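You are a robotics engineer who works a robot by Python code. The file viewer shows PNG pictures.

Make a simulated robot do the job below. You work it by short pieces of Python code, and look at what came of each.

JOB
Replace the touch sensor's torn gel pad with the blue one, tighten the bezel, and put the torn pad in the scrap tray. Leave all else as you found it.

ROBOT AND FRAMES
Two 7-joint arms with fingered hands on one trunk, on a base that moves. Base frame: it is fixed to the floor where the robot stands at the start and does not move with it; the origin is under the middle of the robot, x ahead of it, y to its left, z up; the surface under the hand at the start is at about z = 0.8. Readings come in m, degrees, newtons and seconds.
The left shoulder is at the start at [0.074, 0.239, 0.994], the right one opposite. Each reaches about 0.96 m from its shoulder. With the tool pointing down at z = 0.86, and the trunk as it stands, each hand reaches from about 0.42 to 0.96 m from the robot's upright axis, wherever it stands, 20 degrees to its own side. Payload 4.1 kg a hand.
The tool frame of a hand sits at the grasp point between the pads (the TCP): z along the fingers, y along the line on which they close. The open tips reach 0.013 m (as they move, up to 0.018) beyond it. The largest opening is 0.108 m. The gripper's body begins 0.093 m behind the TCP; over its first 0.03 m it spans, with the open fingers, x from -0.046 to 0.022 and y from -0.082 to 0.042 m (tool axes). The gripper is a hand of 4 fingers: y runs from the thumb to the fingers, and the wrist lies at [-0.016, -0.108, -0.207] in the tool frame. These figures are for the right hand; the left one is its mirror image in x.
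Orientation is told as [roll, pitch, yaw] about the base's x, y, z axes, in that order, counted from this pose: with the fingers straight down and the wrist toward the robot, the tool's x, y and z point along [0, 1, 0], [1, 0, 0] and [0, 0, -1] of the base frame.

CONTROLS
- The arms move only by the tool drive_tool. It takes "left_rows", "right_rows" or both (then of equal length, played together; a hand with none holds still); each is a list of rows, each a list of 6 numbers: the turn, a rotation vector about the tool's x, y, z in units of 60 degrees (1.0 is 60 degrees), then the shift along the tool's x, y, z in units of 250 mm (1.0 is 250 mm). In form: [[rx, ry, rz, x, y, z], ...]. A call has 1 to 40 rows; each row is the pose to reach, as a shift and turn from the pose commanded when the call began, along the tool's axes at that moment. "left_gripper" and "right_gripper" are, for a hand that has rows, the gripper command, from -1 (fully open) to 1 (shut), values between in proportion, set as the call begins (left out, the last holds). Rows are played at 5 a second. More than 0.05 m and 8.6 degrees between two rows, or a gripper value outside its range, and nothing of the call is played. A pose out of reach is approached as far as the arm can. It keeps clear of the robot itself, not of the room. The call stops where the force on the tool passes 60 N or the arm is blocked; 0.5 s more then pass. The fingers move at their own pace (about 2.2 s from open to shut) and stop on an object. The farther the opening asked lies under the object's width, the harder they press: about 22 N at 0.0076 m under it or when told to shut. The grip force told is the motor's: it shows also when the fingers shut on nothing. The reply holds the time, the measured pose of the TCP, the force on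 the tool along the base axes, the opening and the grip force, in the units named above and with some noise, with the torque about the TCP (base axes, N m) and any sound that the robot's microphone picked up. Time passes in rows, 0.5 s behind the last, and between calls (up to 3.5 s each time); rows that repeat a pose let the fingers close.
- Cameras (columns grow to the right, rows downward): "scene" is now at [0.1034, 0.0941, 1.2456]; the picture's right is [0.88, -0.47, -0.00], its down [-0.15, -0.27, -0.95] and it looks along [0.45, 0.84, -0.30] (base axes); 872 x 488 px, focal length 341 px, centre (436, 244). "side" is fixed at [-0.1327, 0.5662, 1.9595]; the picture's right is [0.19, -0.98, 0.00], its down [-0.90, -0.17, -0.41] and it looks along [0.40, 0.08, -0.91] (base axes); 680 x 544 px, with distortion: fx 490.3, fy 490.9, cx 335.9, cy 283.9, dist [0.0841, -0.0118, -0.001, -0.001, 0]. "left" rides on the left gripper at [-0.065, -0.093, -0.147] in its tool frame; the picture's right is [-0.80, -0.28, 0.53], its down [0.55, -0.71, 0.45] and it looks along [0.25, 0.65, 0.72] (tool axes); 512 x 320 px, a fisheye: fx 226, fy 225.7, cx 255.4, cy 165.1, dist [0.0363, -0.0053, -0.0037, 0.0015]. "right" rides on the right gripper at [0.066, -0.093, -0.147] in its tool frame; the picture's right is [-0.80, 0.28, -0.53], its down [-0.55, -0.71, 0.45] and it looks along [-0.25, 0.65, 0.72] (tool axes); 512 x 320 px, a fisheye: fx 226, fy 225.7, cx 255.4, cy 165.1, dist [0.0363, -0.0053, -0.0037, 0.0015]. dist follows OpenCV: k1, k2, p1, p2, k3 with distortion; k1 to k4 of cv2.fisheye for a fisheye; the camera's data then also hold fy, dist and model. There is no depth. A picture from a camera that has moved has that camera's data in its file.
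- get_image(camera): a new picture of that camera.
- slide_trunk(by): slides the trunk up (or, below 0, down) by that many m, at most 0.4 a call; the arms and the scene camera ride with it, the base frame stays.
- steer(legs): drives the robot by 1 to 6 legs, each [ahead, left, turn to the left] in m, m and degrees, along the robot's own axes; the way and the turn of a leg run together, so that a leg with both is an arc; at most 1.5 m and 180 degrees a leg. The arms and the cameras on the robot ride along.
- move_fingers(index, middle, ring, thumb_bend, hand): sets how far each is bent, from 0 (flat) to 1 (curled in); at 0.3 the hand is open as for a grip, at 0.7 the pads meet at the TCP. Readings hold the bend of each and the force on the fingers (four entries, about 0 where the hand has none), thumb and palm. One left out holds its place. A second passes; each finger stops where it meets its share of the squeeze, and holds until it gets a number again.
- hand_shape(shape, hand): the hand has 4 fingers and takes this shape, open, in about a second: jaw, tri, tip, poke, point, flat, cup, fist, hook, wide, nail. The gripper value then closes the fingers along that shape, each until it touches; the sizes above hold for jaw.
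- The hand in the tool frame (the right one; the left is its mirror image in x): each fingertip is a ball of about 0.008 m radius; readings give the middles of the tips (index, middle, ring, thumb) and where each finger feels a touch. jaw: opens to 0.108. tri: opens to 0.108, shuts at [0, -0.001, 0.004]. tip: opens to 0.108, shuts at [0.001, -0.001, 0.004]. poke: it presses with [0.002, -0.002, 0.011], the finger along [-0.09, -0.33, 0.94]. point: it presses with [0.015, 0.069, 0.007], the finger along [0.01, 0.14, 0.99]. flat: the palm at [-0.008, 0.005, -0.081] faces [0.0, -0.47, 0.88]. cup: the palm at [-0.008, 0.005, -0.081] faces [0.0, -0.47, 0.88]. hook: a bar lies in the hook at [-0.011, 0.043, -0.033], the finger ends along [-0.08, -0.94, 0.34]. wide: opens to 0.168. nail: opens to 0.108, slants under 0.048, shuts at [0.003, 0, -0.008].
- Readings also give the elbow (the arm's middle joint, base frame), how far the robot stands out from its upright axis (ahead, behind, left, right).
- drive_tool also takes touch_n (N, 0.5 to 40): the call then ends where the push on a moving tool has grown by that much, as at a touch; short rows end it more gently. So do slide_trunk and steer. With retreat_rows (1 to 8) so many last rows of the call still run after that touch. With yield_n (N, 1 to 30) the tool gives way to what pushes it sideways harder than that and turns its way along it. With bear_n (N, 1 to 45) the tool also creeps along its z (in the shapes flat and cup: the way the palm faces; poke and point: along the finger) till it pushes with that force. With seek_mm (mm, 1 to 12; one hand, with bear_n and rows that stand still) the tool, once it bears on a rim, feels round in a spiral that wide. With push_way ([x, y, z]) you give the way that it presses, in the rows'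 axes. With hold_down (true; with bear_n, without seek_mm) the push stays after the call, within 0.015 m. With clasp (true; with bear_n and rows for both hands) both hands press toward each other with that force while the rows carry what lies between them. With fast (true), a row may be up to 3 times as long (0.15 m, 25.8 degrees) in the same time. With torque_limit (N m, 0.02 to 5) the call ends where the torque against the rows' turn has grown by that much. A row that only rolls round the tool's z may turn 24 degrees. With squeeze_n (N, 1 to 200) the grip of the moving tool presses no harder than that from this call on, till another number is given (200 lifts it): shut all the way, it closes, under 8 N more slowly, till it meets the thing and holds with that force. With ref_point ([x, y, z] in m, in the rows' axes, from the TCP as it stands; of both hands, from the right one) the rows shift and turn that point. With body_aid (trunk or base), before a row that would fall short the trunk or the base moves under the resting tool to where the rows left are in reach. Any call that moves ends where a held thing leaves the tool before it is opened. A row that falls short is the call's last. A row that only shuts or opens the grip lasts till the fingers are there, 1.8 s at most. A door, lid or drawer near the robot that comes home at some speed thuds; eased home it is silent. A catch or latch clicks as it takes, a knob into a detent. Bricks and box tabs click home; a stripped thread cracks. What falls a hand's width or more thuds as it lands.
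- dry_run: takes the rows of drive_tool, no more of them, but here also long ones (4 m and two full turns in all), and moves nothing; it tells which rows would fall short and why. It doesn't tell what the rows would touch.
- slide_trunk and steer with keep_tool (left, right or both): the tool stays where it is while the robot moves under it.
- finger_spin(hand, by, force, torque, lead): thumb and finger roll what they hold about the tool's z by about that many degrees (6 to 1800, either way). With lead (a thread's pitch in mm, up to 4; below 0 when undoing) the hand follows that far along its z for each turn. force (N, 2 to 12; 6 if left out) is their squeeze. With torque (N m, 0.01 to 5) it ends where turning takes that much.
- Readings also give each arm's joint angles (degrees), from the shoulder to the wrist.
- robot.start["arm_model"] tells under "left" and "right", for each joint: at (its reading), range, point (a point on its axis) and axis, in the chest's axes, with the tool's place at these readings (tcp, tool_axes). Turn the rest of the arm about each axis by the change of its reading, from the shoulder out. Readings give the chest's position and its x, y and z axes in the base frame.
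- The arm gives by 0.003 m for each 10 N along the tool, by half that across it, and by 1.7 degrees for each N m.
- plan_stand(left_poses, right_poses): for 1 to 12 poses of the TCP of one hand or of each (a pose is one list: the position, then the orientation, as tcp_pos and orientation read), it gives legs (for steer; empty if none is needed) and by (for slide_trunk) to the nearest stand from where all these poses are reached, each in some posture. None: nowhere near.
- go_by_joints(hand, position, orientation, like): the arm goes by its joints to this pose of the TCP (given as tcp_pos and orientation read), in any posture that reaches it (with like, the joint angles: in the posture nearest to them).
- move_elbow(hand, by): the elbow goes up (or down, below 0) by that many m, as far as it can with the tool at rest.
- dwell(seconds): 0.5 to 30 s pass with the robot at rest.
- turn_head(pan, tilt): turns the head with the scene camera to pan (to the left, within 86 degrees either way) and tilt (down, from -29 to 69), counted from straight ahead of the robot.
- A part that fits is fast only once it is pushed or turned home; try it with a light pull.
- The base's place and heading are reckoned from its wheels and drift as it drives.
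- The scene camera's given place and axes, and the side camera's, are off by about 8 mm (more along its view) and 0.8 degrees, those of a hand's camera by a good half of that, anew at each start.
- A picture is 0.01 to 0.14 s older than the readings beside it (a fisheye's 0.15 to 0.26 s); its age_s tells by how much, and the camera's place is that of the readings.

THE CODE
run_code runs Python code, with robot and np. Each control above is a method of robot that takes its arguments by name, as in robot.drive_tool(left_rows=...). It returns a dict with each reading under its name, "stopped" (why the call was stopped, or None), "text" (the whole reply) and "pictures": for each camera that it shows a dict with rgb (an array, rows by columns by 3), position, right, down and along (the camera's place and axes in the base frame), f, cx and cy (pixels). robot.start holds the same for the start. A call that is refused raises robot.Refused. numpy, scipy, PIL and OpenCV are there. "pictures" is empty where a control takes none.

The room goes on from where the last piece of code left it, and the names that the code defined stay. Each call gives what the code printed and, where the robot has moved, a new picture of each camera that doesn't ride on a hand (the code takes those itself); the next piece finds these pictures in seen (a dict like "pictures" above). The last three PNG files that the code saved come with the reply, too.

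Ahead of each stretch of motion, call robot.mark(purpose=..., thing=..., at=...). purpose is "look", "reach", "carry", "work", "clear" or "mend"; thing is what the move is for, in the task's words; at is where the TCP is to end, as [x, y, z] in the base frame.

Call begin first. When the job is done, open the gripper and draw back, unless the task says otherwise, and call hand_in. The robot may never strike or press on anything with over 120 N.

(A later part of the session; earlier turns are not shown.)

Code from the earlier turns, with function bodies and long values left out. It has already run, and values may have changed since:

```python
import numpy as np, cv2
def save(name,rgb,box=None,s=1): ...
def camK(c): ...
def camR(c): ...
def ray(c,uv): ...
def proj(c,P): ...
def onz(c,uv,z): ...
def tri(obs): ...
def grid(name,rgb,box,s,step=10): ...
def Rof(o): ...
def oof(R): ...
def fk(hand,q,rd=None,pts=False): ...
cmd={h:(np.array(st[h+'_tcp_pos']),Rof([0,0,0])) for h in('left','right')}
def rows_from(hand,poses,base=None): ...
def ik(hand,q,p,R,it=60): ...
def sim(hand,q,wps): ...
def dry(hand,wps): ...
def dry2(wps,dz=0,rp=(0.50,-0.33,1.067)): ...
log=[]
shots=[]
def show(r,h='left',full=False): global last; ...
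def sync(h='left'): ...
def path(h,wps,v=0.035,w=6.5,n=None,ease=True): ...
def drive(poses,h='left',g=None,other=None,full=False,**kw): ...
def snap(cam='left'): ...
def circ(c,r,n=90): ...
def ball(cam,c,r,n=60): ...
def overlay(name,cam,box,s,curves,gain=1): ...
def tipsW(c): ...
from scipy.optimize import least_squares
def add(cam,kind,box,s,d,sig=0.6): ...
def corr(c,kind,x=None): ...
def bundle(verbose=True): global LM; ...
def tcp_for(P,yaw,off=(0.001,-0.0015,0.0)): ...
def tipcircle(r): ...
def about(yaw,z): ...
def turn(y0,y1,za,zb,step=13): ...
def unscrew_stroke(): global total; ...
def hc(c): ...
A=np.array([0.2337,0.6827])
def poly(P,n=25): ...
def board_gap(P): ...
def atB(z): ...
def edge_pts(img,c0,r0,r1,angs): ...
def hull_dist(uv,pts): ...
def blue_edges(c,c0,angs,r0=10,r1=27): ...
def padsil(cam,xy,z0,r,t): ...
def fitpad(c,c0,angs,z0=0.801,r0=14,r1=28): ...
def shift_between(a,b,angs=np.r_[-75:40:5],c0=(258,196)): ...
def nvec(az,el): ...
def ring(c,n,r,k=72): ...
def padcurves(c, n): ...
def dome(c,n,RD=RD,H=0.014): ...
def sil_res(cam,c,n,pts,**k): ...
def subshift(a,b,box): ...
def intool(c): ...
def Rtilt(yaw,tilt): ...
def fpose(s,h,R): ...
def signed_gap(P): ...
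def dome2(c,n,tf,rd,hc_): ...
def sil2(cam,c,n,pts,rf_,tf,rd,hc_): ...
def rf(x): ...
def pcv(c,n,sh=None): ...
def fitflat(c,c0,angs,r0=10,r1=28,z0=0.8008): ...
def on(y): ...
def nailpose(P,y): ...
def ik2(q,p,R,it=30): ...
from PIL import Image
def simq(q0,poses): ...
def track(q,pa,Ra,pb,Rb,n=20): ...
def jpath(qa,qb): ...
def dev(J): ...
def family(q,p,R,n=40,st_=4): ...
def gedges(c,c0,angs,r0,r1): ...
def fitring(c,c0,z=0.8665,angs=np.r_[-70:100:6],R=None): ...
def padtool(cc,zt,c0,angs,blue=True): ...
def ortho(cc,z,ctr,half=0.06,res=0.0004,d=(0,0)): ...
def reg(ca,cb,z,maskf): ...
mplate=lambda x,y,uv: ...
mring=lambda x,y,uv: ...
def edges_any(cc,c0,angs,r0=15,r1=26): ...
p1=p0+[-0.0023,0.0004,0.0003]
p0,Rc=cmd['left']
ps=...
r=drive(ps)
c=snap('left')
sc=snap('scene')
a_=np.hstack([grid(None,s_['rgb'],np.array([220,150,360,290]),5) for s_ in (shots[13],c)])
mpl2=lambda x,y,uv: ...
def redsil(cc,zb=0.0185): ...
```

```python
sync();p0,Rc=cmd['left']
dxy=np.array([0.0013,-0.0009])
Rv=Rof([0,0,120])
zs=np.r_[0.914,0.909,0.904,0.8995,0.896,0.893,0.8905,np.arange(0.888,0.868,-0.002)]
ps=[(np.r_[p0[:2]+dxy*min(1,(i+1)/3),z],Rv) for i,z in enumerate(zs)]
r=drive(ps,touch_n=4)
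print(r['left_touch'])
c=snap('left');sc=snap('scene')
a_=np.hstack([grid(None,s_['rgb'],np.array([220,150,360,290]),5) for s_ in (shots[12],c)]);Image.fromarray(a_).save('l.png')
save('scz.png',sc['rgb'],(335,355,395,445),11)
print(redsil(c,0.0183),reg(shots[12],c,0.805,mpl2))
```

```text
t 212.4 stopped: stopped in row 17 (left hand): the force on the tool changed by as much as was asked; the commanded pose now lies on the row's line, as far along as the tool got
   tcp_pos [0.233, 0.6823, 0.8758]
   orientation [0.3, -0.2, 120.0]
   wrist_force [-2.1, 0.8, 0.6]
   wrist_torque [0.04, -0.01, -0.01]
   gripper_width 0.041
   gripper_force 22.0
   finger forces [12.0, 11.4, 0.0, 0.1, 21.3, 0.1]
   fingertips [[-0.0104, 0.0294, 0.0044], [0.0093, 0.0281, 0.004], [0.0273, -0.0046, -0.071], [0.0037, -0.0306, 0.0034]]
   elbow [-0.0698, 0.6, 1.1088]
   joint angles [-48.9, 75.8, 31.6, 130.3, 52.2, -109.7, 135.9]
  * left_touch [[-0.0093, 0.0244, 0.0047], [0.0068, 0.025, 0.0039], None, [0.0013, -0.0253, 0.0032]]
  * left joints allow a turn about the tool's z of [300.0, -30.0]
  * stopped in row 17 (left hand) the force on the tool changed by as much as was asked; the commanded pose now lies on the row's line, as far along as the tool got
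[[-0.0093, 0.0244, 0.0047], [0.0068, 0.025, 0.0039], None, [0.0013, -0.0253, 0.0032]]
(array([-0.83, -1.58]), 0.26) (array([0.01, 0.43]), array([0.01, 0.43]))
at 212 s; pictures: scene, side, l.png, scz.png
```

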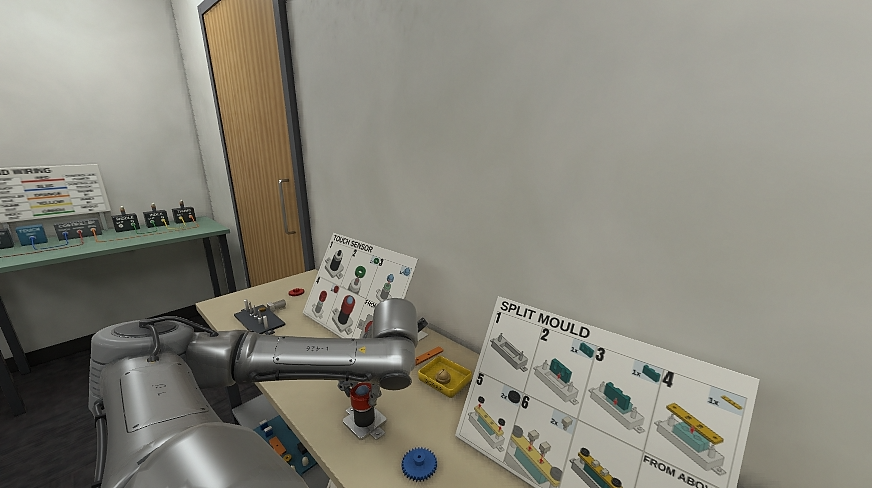

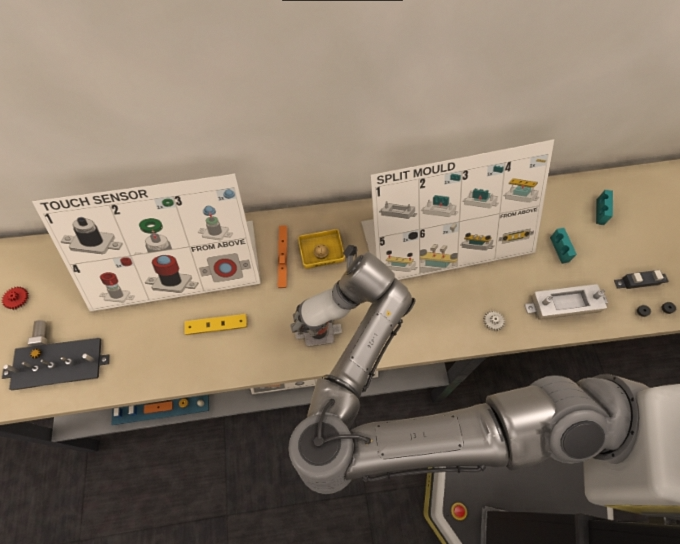

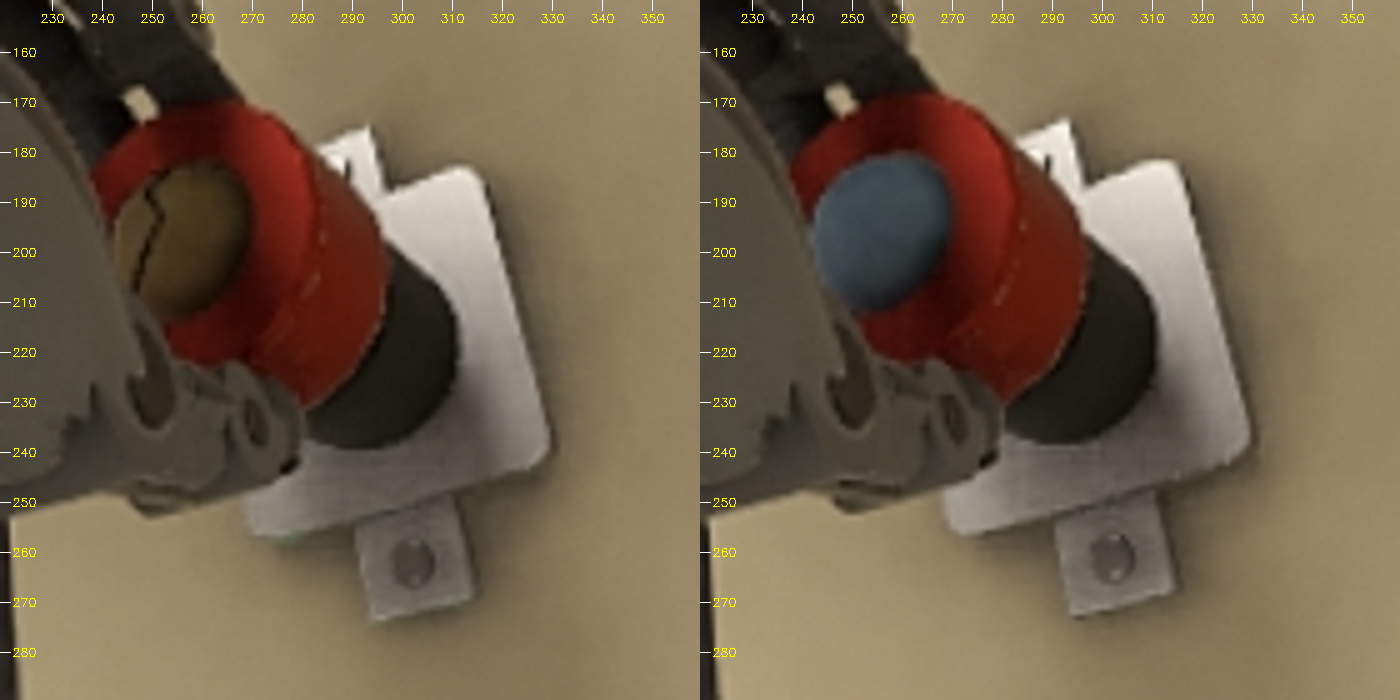

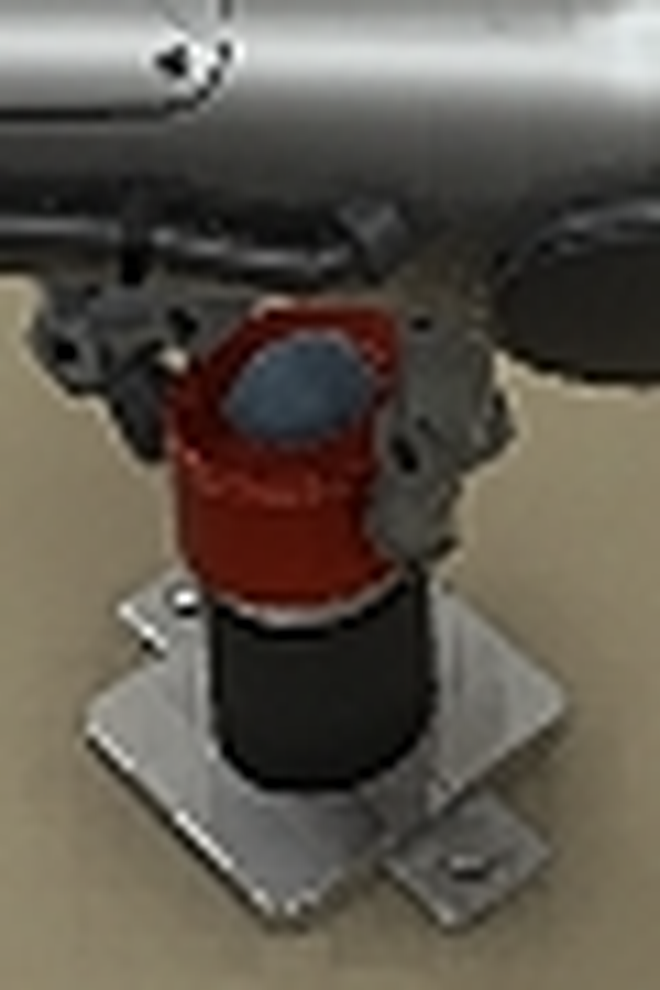

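```python
sync();p0,Rc=cmd['left']
off1=np.array([-0.0007,-0.0010,0])
ctr=p0+Rof([0,0,120])@off1
print(ctr)
def turn2(ctr,off,y0,y1,za,zb,step=13):
    n=int(np.ceil(abs(y1-y0)/step))+2
    vel=np.ones(n);vel[0]=vel[-1]=.3;vel[1]=vel[-2]=.7;s=np.cumsum(vel)/vel.sum()
    return [(tcp_for([ctr[0],ctr[1],za+(zb-za)*k],y0+(y1-y0)*k,off),Rof([0,0,y0+(y1-y0)*k])) for k in s]
robot.mark(purpose="work",thing="bezel",at=[0.2345,0.6815,0.868])
try:
    r=drive(turn2(ctr,off1,120,-60,p0[2],p0[2]),bear_n=5,torque_limit=0.35)
    print(r['text'][:400])
except robot.Refused as e_: print('refused',e_)
c=snap('left');sc=snap('scene')
a_=np.hstack([grid(None,s_['rgb'],np.array([220,150,360,290]),5) for s_ in (shots[3],c)]);Image.fromarray(a_).save('l.png')
save('scz.png',sc['rgb'],(335,355,395,445),11)
```

```text
[0.2341 0.6818 0.8758]
t 216.1 stopped: None
   tcp_pos [0.237, 0.6821, 0.8741]
   orientation [0.3, 0.1, -59.7]
   wrist_force [-0.8, 2.8, 4.5]
   wrist_torque [0.01, 0.0, 0.03]
   gripper_width 0.0411
   gripper_force 22.7
   finger forces [10.4, 9.5, 0.0, 0.0, 23.8, 0.0]
   fingertips [[-0.0099, 0.0276, 0.0044], [0.0101, 0.0283, 0.0037], [0.0273, -0.0046, -0.071], [0.0031, -0.0325, 0.003]]
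   elbow [-0.092, 0.5918, 1.1041]
   joint angles [-50.4, 71.6, 50.4, 97.3, 120.1, -86.2, -79.8]
  * left_touch [[-0.008, 0.024, 0.0038], [0.0076, 0.0231, 0.0046], None, [0.0018, -0.0266, 0.0032]]
  * left joints allow a turn about the tool's z of [120.0, -210.0]
clock: 216.1
left_tcp_pos: [0.237, 0.6821, 0.8741]
left_orientation: [0.3, 0.1, -59.7]
left_wrist_force: [-0.8, 2.8, 4.5]
left_wrist_torque: [0.01, 0.0, 0.03]
left_gripper_width: 0.0411
left_gripper_force: 22.7
left_shape: tri
left_bend: [0.55, 0.55, 1.0, 0.55]
left_finger forces: [10.4, 9.5, 0.0, 0.0, 23.8, 0.0]
left_fingertips: [[-0.0099, 0.0276, 0.0044], [0.0101, 0.0283, 0.0037], [0.0273, -0.00
at 216 s; pictures: scene, side, l.png, scz.png
```

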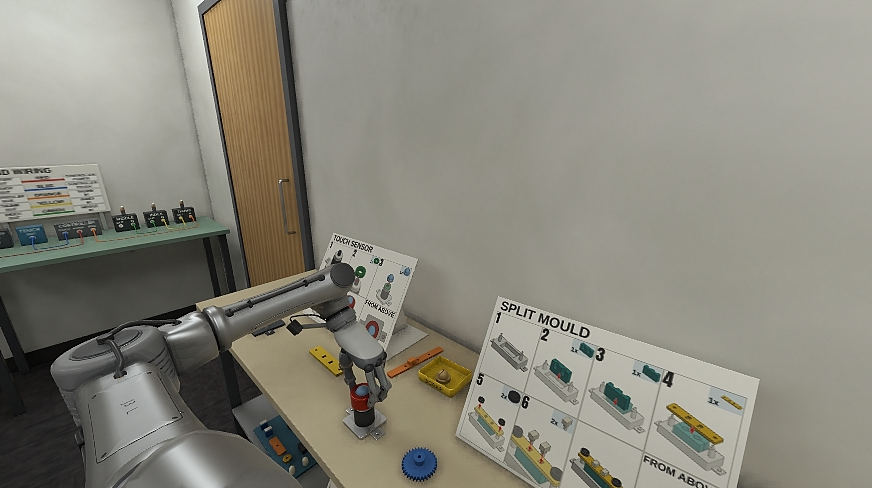

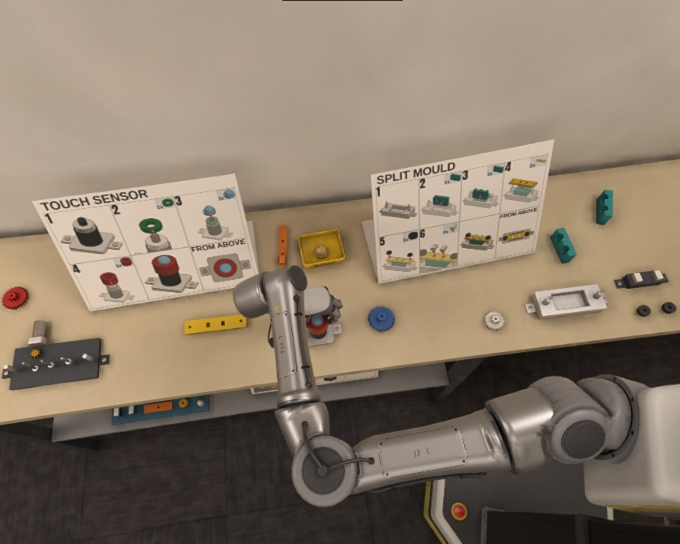

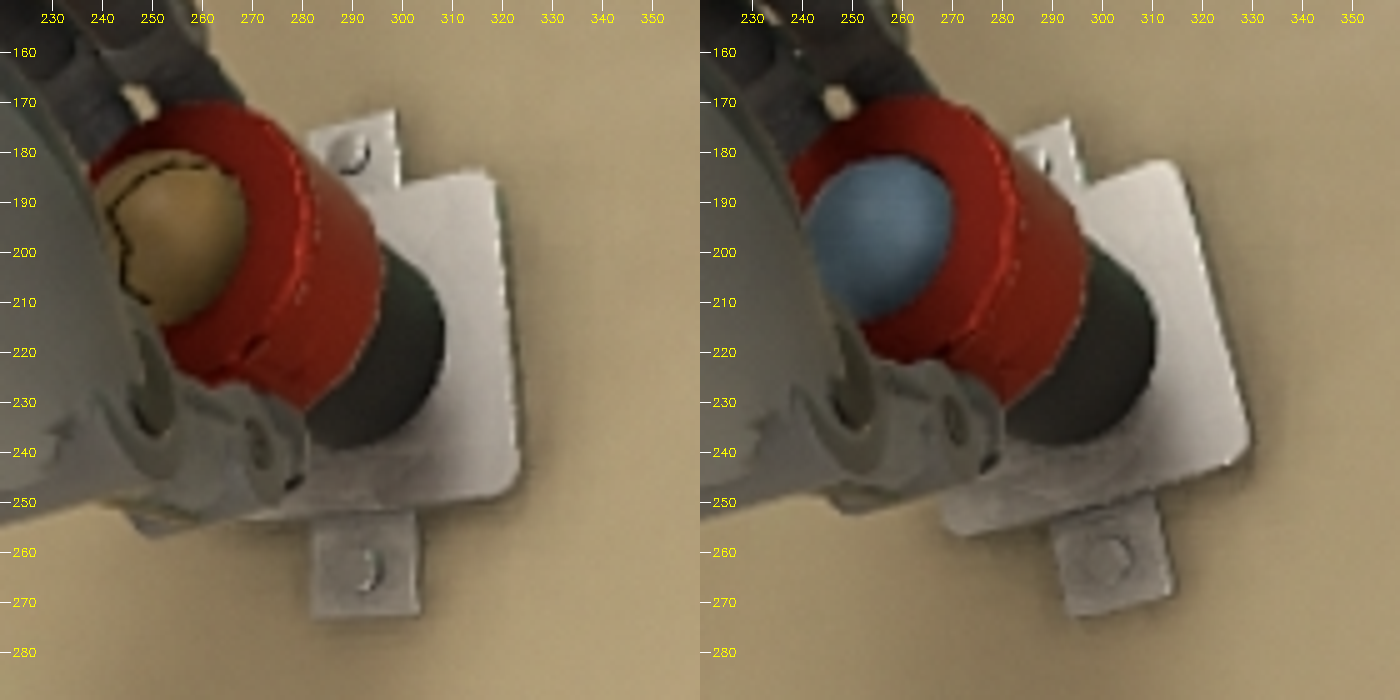

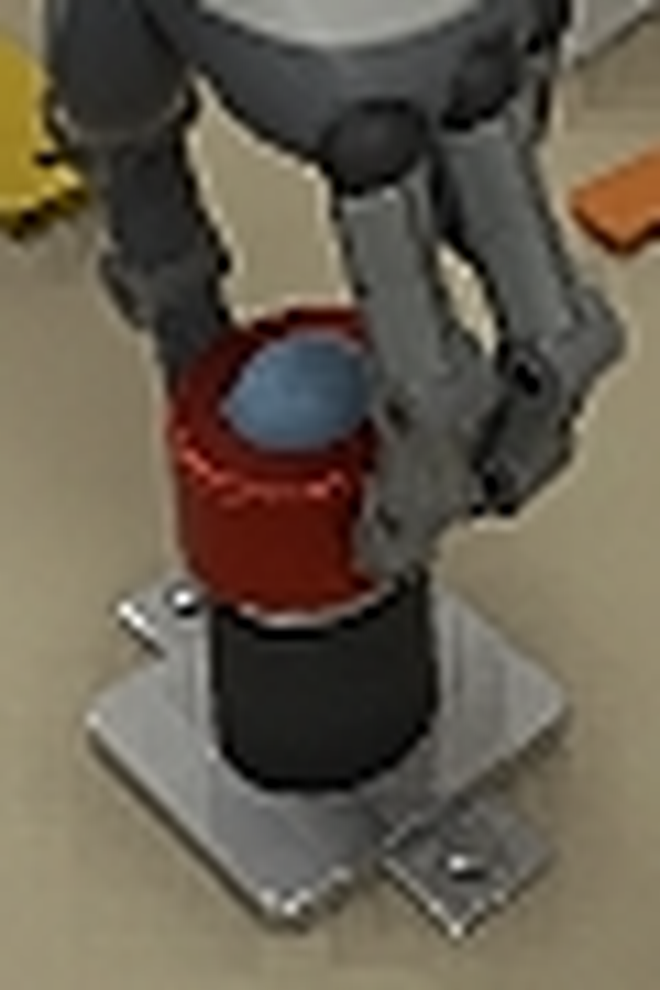

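```python
CT=np.array([0.2343,0.6828]);OF2=np.array([-0.0004,-0.0012,0])
screwed=180
def rewind(y1=120):
    p0,Rc=cmd['left'];y0=oof(Rc)[2];z=p0[2]+0.0003
    a=tcp_for([CT[0],CT[1],z],y0,OF2);a=(a+p0)/2
    c0=a+Rof([0,0,y0])@OF2
    return drive([(a,Rof([0,0,y0]))]*2+turn2(c0,OF2,y0,y1,z,z,step=18),g=-0.15)
def screw(y1=-60,tl=0.35,bear=4,step=13):
    global screwed
    sync();p0,Rc=cmd['left'];y0=round(oof(Rc)[2]);z=p0[2]
    a=tcp_for([CT[0],CT[1],z],y0,OF2)
    r=drive([(a,Rof([0,0,y0]))]*4+turn2(CT,OF2,y0,y1,z,z,step=step),g=1,bear_n=bear,torque_limit=tl)
    screwed+=y0-r['left_orientation'][2];print('screwed',screwed)
    return r
for k in range(2):
    r=rewind()
    if r['stopped']: break
    r=screw()
    if r['stopped']: break
c=snap('left');sc=snap('scene')
a_=np.hstack([grid(None,s_['rgb'],np.array([220,150,360,290]),5) for s_ in (shots[3],c)]);Image.fromarray(a_).save('l.png')
save('scz.png',sc['rgb'],(335,355,395,445),11)
```

```text
t 220.3 stopped: None
   tcp_pos [0.2324, 0.6829, 0.8712]
   orientation [0.2, 0.0, 119.7]
   wrist_force [-0.5, 0.6, 0.2]
   wrist_torque [0.0, 0.0, -0.01]
   gripper_width 0.0629
   gripper_force 0.0
   finger forces [0.1, 0.0, 0.0, 0.0, 0.0, 0.0]
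   fingertips [[-0.0086, 0.039, 0.0044], [0.0091, 0.0394, 0.0033], [0.0274, -0.0084, -0.0599], [0.0046, -0.0397, 0.0031]]
   elbow [-0.0708, 0.5912, 1.0624]
   joint angles [-41.3, 69.4, 29.3, 129.8, 46.8, -115.5, 130.2]
  * left joints allow a turn about the tool's z of [300.0, -30.0]
t 224.9 stopped: None
   tcp_pos [0.2352, 0.6817, 0.871]
   orientation [-0.2, -0.2, -60.0]
   wrist_force [-5.0, 1.4, 4.5]
   wrist_torque [0.03, 0.04, 0.03]
   gripper_width 0.0413
   gripper_force 21.7
   finger forces [10.4, 9.4, 0.0, 0.0, 22.2, 0.0]
   fingertips [[-0.01, 0.0282, 0.0041], [0.0091, 0.0282, 0.0036], [0.0267, -0.0036, -0.0701], [0.004, -0.0319, 0.0037]]
   elbow [-0.0889, 0.5919, 1.104]
   joint angles [-50.0, 71.9, 49.2, 96.7, 120.3, -86.2, -80.5]
  * left_touch [[-0.0083, 0.0225, 0.0037], [0.0082, 0.0235, 0.0042], None, [0.0019, -0.0273, 0.0025]]
  * left joints allow a turn about the tool's z of [120.0, -210.0]
screwed 360.0
t 229.0 stopped: None
   tcp_pos [0.2332, 0.684, 0.8703]
   orientation [-0.3, 0.2, 120.1]
   wrist_force [0.6, 0.2, -0.5]
   wrist_torque [0.02, -0.02, 0.04]
   gripper_width 0.0619
   gripper_force 0.0
   finger forces [0.1, 0.0, 0.0, 0.0, 0.0, 0.0]
   fingertips [[-0.0098, 0.0393, 0.004], [0.01, 0.0387, 0.0043], [0.0268, -0.0081, -0.0603], [0.0042, -0.0389, 0.0029]]
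   elbow [-0.0733, 0.5904, 1.0629]
   joint angles [-41.0, 69.0, 28.9, 129.7, 46.2, -115.2, 130.4]
  * left joints allow a turn about the tool's z of [300.0, -30.0]
t 234.3 stopped: None
   tcp_pos [0.2349, 0.6815, 0.8682]
   orientation [0.3, 0.1, -60.3]
   wrist_force [-3.0, 1.7, 4.8]
   wrist_torque [0.01, 0.01, 0.04]
   gripper_width 0.0399
   gripper_force 20.9
   finger forces [9.6, 9.7, 0.0, 0.0, 22.5, 0.0]
   fingertips [[-0.01, 0.0277, 0.0051], [0.0097, 0.0279, 0.004], [0.0274, -0.0037, -0.0711], [0.0023, -0.0319, 0.0028]]
   elbow [-0.0908, 0.5897, 1.1075]
   joint angles [-50.0, 71.8, 48.7, 96.9, 120.0, -85.6, -81.1]
  * left_touch [[-0.0086, 0.0228, 0.0043], [0.0077, 0.0232, 0.0037], None, [0.0011, -0.0275, 0.0027]]
  * left joints allow a turn about the tool's z of [120.0, -210.0]
screwed 540.3
at 234 s; pictures: scene, side, l.png, scz.png
```

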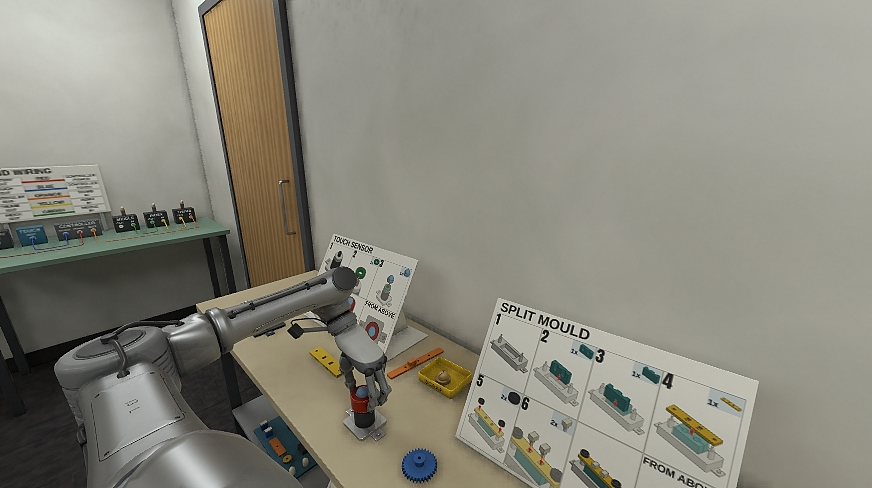

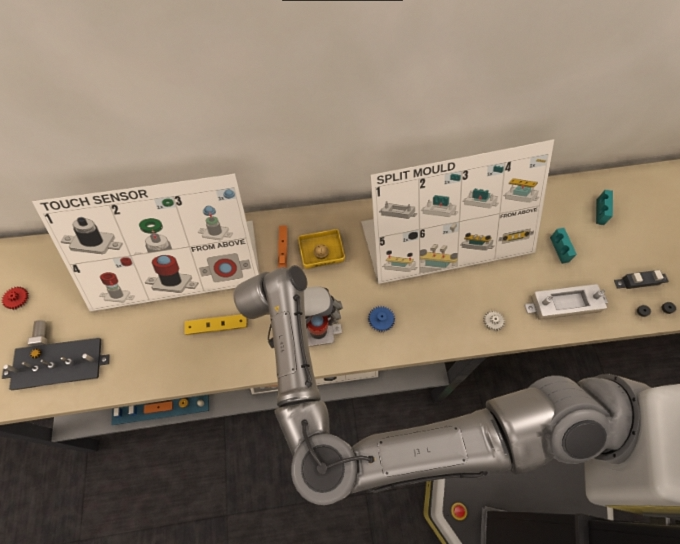

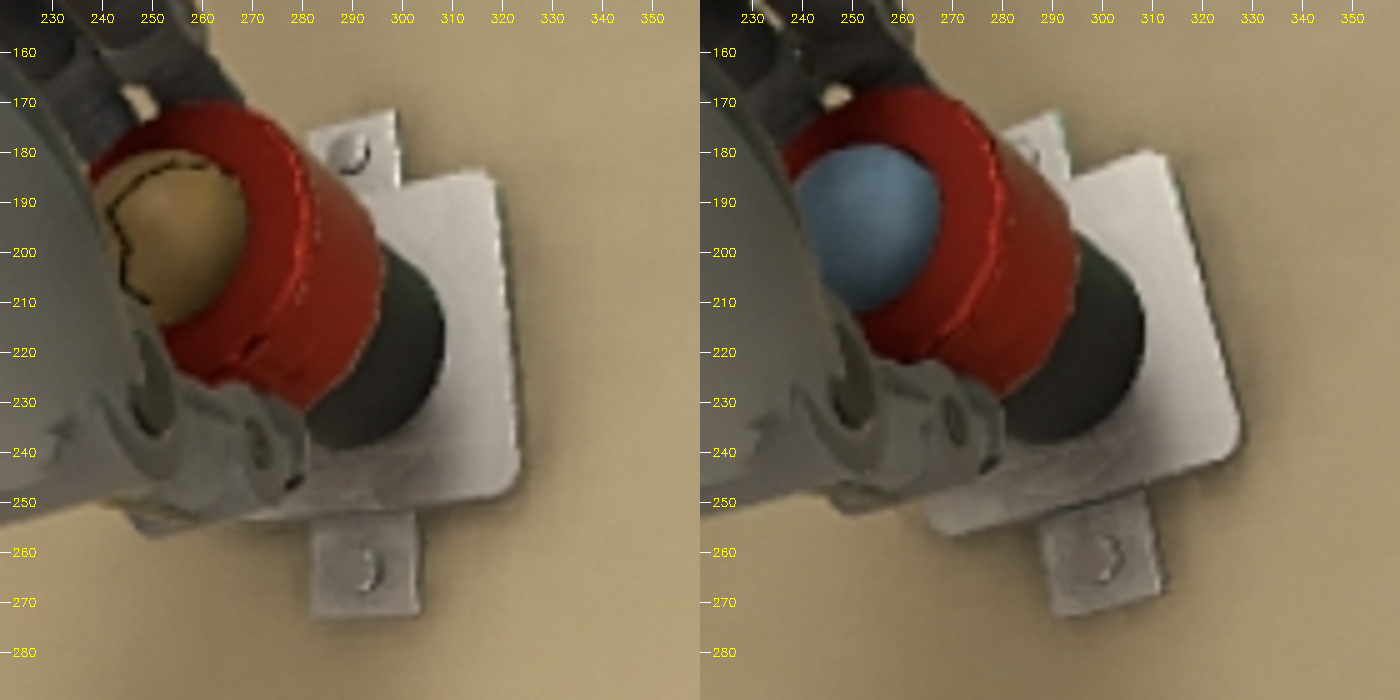

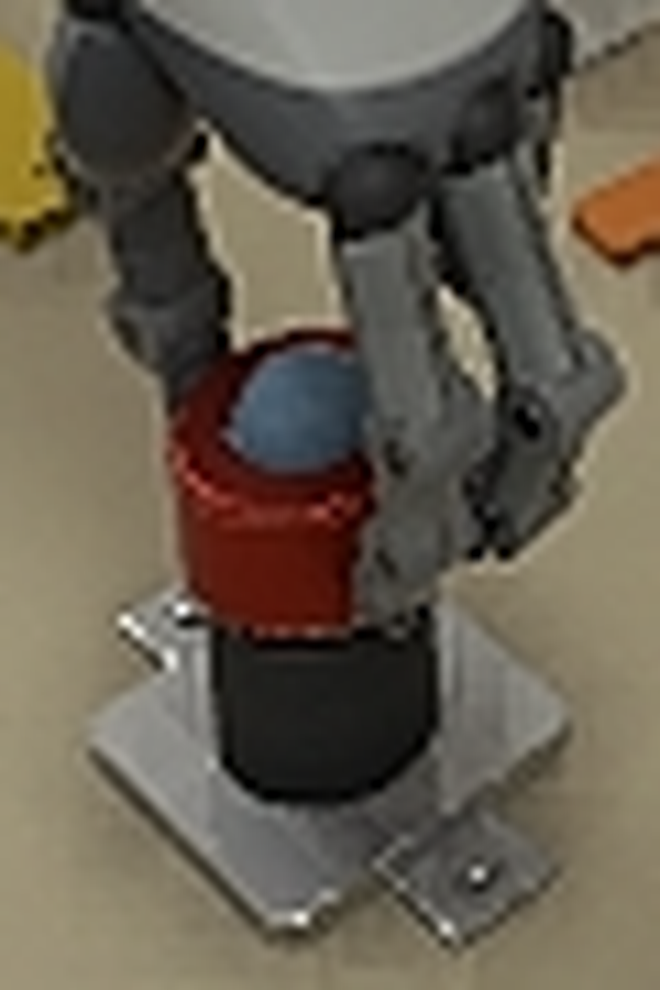

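```python
for r_ in log:
    if 5<r_['clock']<64: print(r_['clock'],r_['left_tcp_pos'],r_['left_orientation'],r_['left_gripper_width'],r_['left_wrist_force'],r_['left_wrist_torque'],r_.get('heard'),(r_['stopped'] or '')[:140])
CT=np.array([0.2340,0.6829])
def rewind(y1=120):
    p0,Rc=cmd['left'];y0=oof(Rc)[2];z=0.8758-screwed/360*0.002+0.0005
    a=tcp_for([CT[0],CT[1],p0[2]+0.0005],y0,OF2);a=(a+p0)/2
    c0=a+Rof([0,0,y0])@OF2
    return drive([(a,Rof([0,0,y0]))]*2+turn2(c0,OF2,y0,y1,a[2],z,step=18),g=-0.15)
for k in range(2):
    r=rewind()
    if r['stopped']: break
    r=screw(bear=3)
    if r['stopped']: break
c=snap('left');sc=snap('scene')
a_=np.hstack([grid(None,s_['rgb'],np.array([220,150,360,290]),5) for s_ in (shots[3],c)]);Image.fromarray(a_).save('l.png')
a_=np.hstack([grid(None,s_['rgb'],np.array([335,365,395,445]),9) for s_ in (shots[2],sc)]);Image.fromarray(a_).save('scz.png')
```

```text
7.1 [0.2406, 0.6806, 0.9514] [-0.3, 0.2, -45.0] 0.0838 [0.2, -1.6, 0.9] [-0.01, 0.01, -0.02] None 
11.0 [0.235, 0.6819, 0.8686] [0.4, -0.3, -50.2] 0.0708 [-0.3, 0.5, -0.1] [-0.01, -0.03, 0.0] None 
12.5 [0.2351, 0.682, 0.8686] [0.5, -0.3, -50.2] 0.0457 [0.7, -0.3, 0.2] [0.04, -0.01, -0.02] None 
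14.2 [0.2353, 0.6821, 0.869] [0.0, -0.1, -29.7] 0.0399 [0.9, 3.2, -0.3] [-0.03, -0.02, -0.05] None 
17.6 [0.2324, 0.683, 0.8696] [-0.1, -0.4, 125.1] 0.0398 [0.8, 1.4, 0.3] [0.01, -0.01, -0.04] None 
22.0 [0.2348, 0.6807, 0.8715] [0.1, -0.1, -59.7] 0.0625 [0.2, -0.5, 0.7] [0.02, 0.03, 0.02] None 
27.9 [0.2336, 0.6834, 0.8719] [0.1, -0.2, 120.0] 0.0403 [-0.6, -0.9, -2.9] [0.01, 0.02, -0.02] None 
31.4 [0.2344, 0.6812, 0.8737] [0.2, 0.0, -59.9] 0.0626 [-0.4, 0.2, 0.3] [-0.01, 0.0, -0.02] None 
37.5 [0.233, 0.6839, 0.8735] [-0.1, -0.2, 120.0] 0.0398 [1.9, -0.5, -1.9] [-0.01, 0.01, 0.0] None 
40.8 [0.2328, 0.6819, 0.8702] [0.2, 0.0, -60.0] 0.0617 [-0.4, -0.2, -0.4] [-0.03, -0.01, -0.02] None 
46.7 [0.2331, 0.684, 0.8723] [0.1, -0.1, 120.2] 0.0399 [2.4, -2.0, -4.7] [-0.01, -0.01, 0.0] None 
49.9 [0.234, 0.6828, 0.871] [0.2, -0.2, -59.8] 0.0626 [0.2, 0.3, 0.2] [0.0, -0.02, 0.01] None 
55.8 [0.2323, 0.685, 0.8736] [0.4, -0.4, 120.1] 0.0402 [3.6, -0.6, -4.5] [0.05, -0.01, -0.01] None 
59.0 [0.234, 0.6797, 0.8733] [0.4, -0.2, -59.9] 0.0629 [0.7, -0.3, -0.3] [0.02, 0.0, -0.01] None 
t 238.6 stopped: None
   tcp_pos [0.2337, 0.6838, 0.8717]
   orientation [0.3, -0.5, 120.1]
   wrist_force [-0.3, -0.7, -0.5]
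   wrist_torque [0.01, -0.03, -0.01]
   gripper_width 0.0618
   gripper_force 0.0
   finger forces [0.0, 0.1, 0.0, 0.0, 0.0, 0.0]
   fingertips [[-0.0103, 0.039, 0.004], [0.0101, 0.0388, 0.0039], [0.0276, -0.007, -0.0587], [0.0041, -0.0385, 0.0029]]
   elbow [-0.0693, 0.5932, 1.0633]
   joint angles [-41.6, 70.1, 29.0, 129.7, 47.1, -115.3, 131.1]
  * left joints allow a turn about the tool's z of [300.0, -30.0]
t 243.9 stopped: None
   tcp_pos [0.2357, 0.6822, 0.8694]
   orientation [0.1, -0.4, -60.0]
   wrist_force [1.5, 1.4, 2.2]
   wrist_torque [0.06, -0.07, 0.05]
   gripper_width 0.0412
   gripper_force 21.5
   finger forces [10.4, 10.7, 0.0, 0.0, 21.6, 0.1]
   fingertips [[-0.0105, 0.0285, 0.0041], [0.0098, 0.0273, 0.0039], [0.0273, -0.0045, -0.071], [0.0021, -0.0325, 0.0028]]
   elbow [-0.0891, 0.5925, 1.1046]
   joint angles [-50.0, 71.5, 49.4, 96.8, 120.3, -86.1, -80.7]
  * left_touch [[-0.0082, 0.0236, 0.0039], [0.0077, 0.0228, 0.0039], None, [0.0022, -0.0271, 0.0023]]
  * left joints allow a turn about the tool's z of [120.0, -210.0]
screwed 720.3
t 247.3 stopped: None
   tcp_pos [0.2334, 0.6829, 0.8709]
   orientation [0.2, 0.0, 120.1]
   wrist_force [0.4, 0.4, -0.8]
   wrist_torque [-0.03, 0.01, 0.01]
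   gripper_width 0.0619
   gripper_force 0.0
   finger forces [0.0, 0.0, 0.1, 0.0, 0.0, 0.0]
   fingertips [[-0.0103, 0.0391, 0.0039], [0.0107, 0.0391, 0.0036], [0.0275, -0.0073, -0.0589], [0.0038, -0.0393, 0.0012]]
   elbow [-0.0685, 0.5913, 1.0631]
   joint angles [-40.9, 69.4, 28.5, 129.5, 46.5, -115.5, 130.7]
  * left joints allow a turn about the tool's z of [300.0, -30.0]
t 252.2 stopped: None
   tcp_pos [0.235, 0.6828, 0.8704]
   orientation [0.5, -0.2, -60.0]
   wrist_force [1.6, -1.8, 2.6]
   wrist_torque [-0.06, -0.01, 0.04]
   gripper_width 0.0407
   gripper_force 21.8
   finger forces [12.9, 11.0, 0.1, 0.1, 20.3, 0.0]
   fingertips [[-0.01, 0.0276, 0.0054], [0.0108, 0.0264, 0.0036], [0.0279, -0.0046, -0.0707], [0.0032, -0.0321, 0.0032]]
   elbow [-0.0902, 0.5897, 1.1071]
   joint angles [-50.0, 71.5, 48.9, 96.8, 120.1, -85.4, -81.2]
  * left_touch [[-0.0095, 0.0229, 0.0052], [0.0085, 0.0239, 0.0038], None, [0.002, -0.0268, 0.0029]]
  * left joints allow a turn about the tool's z of [120.0, -210.0]
screwed 900.3
at 252 s; pictures: scene, side, l.png, scz.png
```

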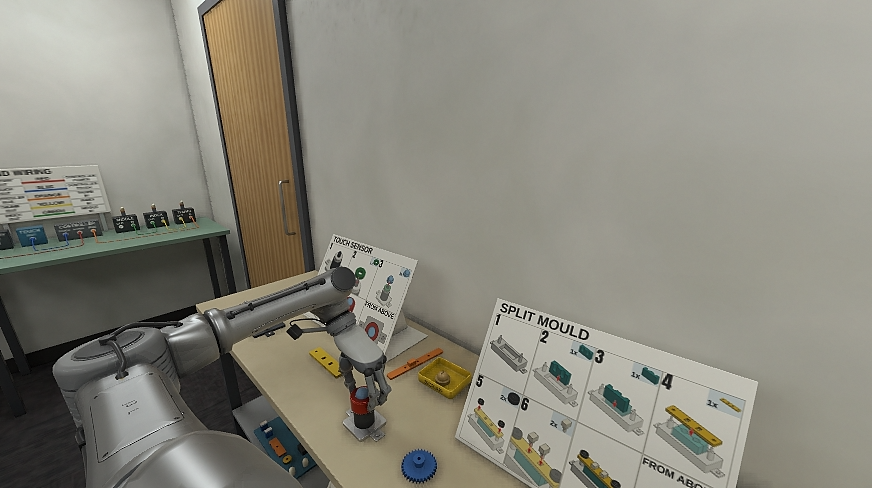

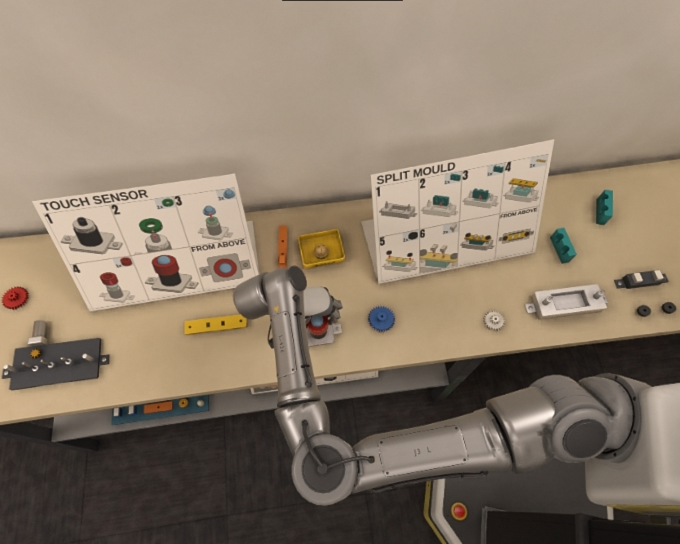

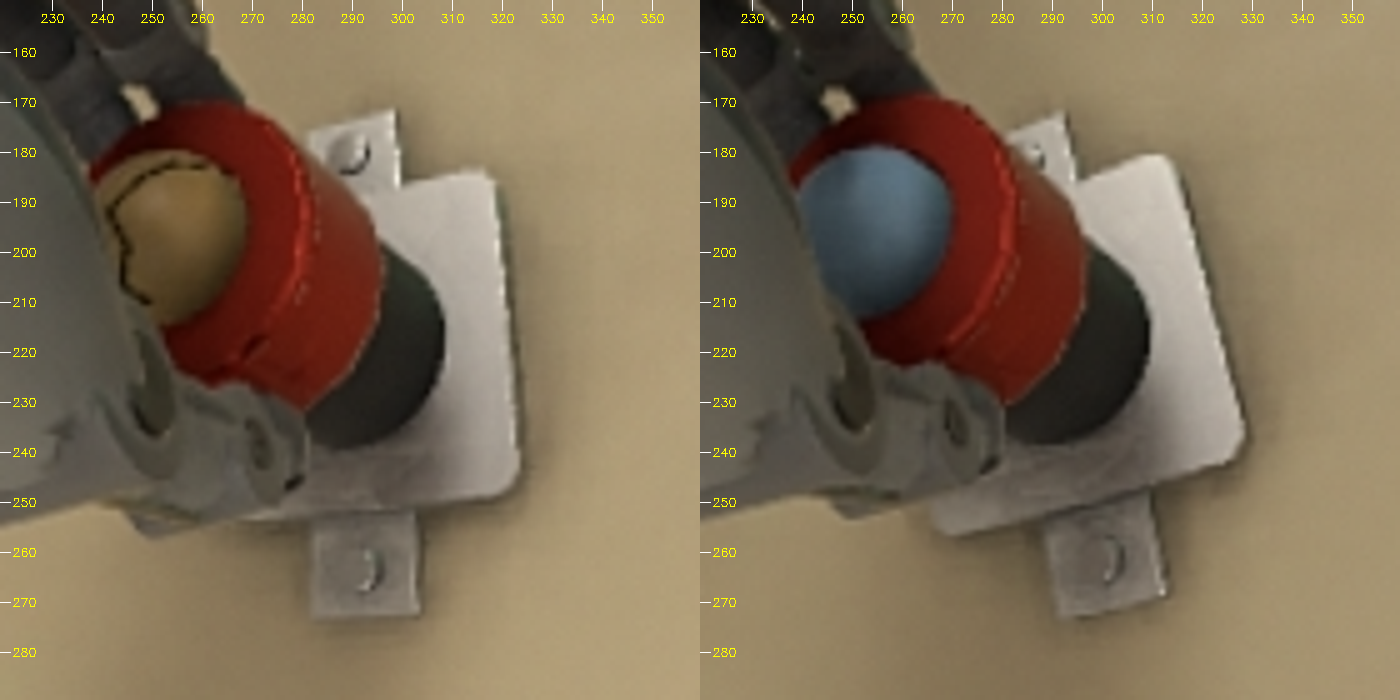

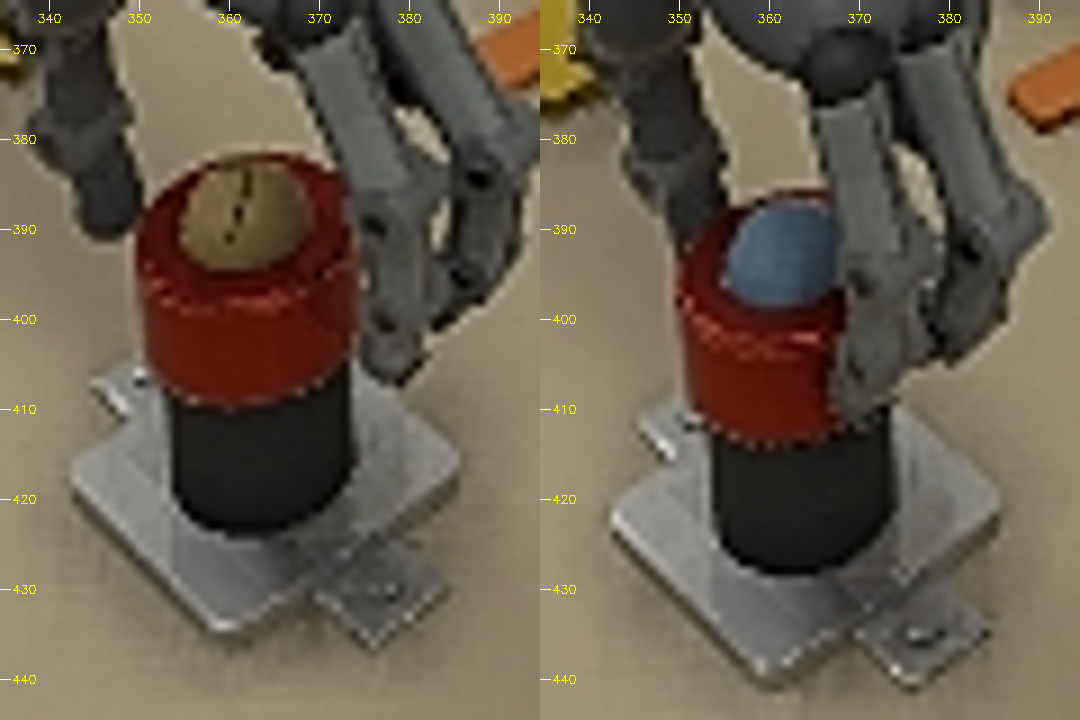

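```python
r=rewind()
r=screw(bear=3,tl=0.3,step=9)
print(r['text'].split('\n')[0:2])
c=snap('left');sc=snap('scene')
a_=np.hstack([grid(None,s_['rgb'],np.array([220,150,360,290]),5) for s_ in (shots[3],c)]);Image.fromarray(a_).save('l.png')
```

```text
t 255.5 stopped: None
   tcp_pos [0.2328, 0.683, 0.8694]
   orientation [0.6, 0.0, 120.0]
   wrist_force [0.1, -0.7, 0.2]
   wrist_torque [0.0, -0.03, -0.02]
   gripper_width 0.0628
   gripper_force 0.0
   finger forces [0.0, 0.0, 0.1, 0.0, 0.1, 0.1]
   fingertips [[-0.0102, 0.0394, 0.0054], [0.0092, 0.0392, 0.004], [0.0276, -0.0084, -0.0598], [0.0044, -0.0387, 0.0019]]
   elbow [-0.0701, 0.5914, 1.063]
   joint angles [-41.0, 69.4, 28.4, 129.4, 46.6, -115.3, 130.4]
  * left joints allow a turn about the tool's z of [300.0, -30.0]
t 261.6 stopped: None
   tcp_pos [0.2369, 0.681, 0.8673]
   orientation [0.4, -0.1, -60.0]
   wrist_force [3.5, -1.1, 2.7]
   wrist_torque [-0.12, -0.05, 0.01]
   gripper_width 0.0394
   gripper_force 21.6
   finger forces [11.7, 12.1, 0.1, 0.0, 19.9, 0.0]
   fingertips [[-0.0099, 0.0273, 0.0044], [0.0087, 0.0271, 0.0039], [0.0274, -0.0036, -0.0712], [0.0028, -0.0326, 0.003]]
   elbow [-0.0897, 0.5882, 1.1068]
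   joint angles [-49.8, 71.2, 48.9, 97.1, 119.7, -85.4, -80.9]
  * left_touch [[-0.0094, 0.0231, 0.0048], [0.0064, 0.0227, 0.0046], None, [0.0024, -0.0278, 0.0027]]
  * left joints allow a turn about the tool's z of [120.0, -210.0]
screwed 1080.3
['clock: 261.6', 'left_tcp_pos: [0.2369, 0.681, 0.8673]']
at 262 s; pictures: scene, side, l.png
```

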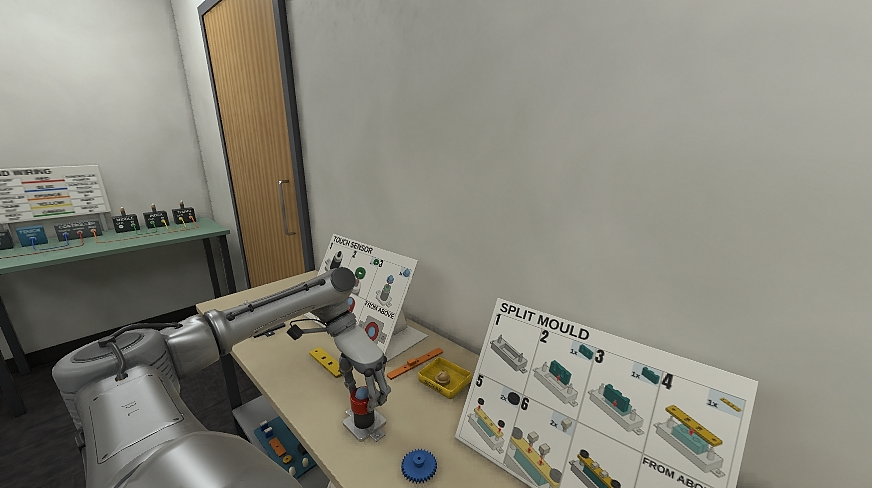

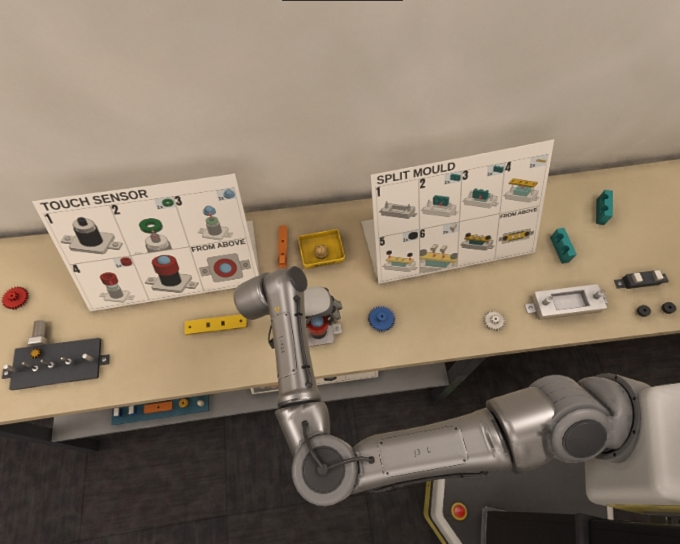

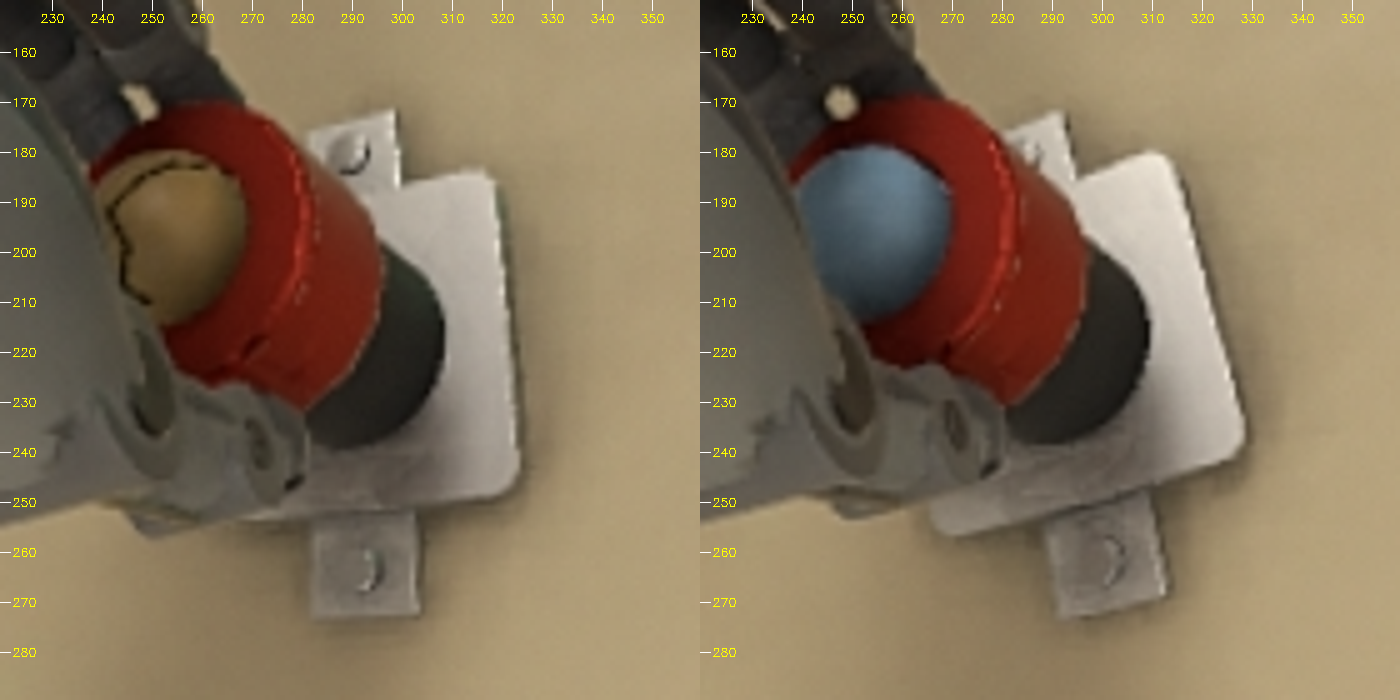

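```python
r=rewind()
r=screw(bear=3,tl=0.3,step=9)
c=snap('left');sc=snap('scene')
a_=np.hstack([grid(None,s_['rgb'],np.array([220,150,360,290]),5) for s_ in (shots[3],c)]);Image.fromarray(a_).save('l.png')
a_=np.hstack([grid(None,s_['rgb'],np.array([335,365,395,445]),9) for s_ in (shots[2],sc)]);Image.fromarray(a_).save('scz.png')
```

```text
t 264.9 stopped: None
   tcp_pos [0.2305, 0.685, 0.8685]
   orientation [0.3, -0.2, 120.3]
   wrist_force [0.0, 0.4, -0.2]
   wrist_torque [-0.03, 0.0, 0.01]
   gripper_width 0.063
   gripper_force 0.1
   finger forces [0.0, 0.0, 0.0, 0.1, 0.1, 0.1]
   fingertips [[-0.0097, 0.0388, 0.0051], [0.0087, 0.0387, 0.0038], [0.0263, -0.0077, -0.0602], [0.0044, -0.0392, 0.003]]
   elbow [-0.0711, 0.5896, 1.0582]
   joint angles [-41.2, 69.2, 28.8, 129.5, 46.3, -115.5, 130.5]
  * left joints allow a turn about the tool's z of [300.0, -30.0]
t 268.5 stopped: stopped in row 12 (left hand): the torque grew by the amount asked; the commanded pose is now the measured one
   tcp_pos [0.234, 0.6839, 0.8673]
   orientation [0.5, 0.3, 69.3]
   wrist_force [-1.2, -0.4, 0.7]
   wrist_torque [-0.02, 0.02, 0.1]
   gripper_width 0.0415
   gripper_force 22.1
   finger forces [10.1, 10.5, 0.0, 0.0, 21.0, 0.0]
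   fingertips [[-0.0111, 0.0273, 0.0038], [0.0096, 0.0278, 0.0043], [0.0277, -0.004, -0.0716], [0.0029, -0.032, 0.0037]]
   elbow [-0.1584, 0.5516, 1.0819]
   joint angles [-58.2, 61.3, 38.0, 133.5, 34.7, -77.7, 83.0]
  * left_touch [[-0.0092, 0.0232, 0.0042], [0.0082, 0.0229, 0.0039], None, [0.0019, -0.027, 0.0034]]
  * left joints allow a turn about the tool's z of [250.0, -90.0]
  * stopped in row 12 (left hand) the torque grew by the amount asked; the commanded pose is now the measured one
screwed 1131.0
at 269 s; pictures: scene, side, l.png, scz.png
```

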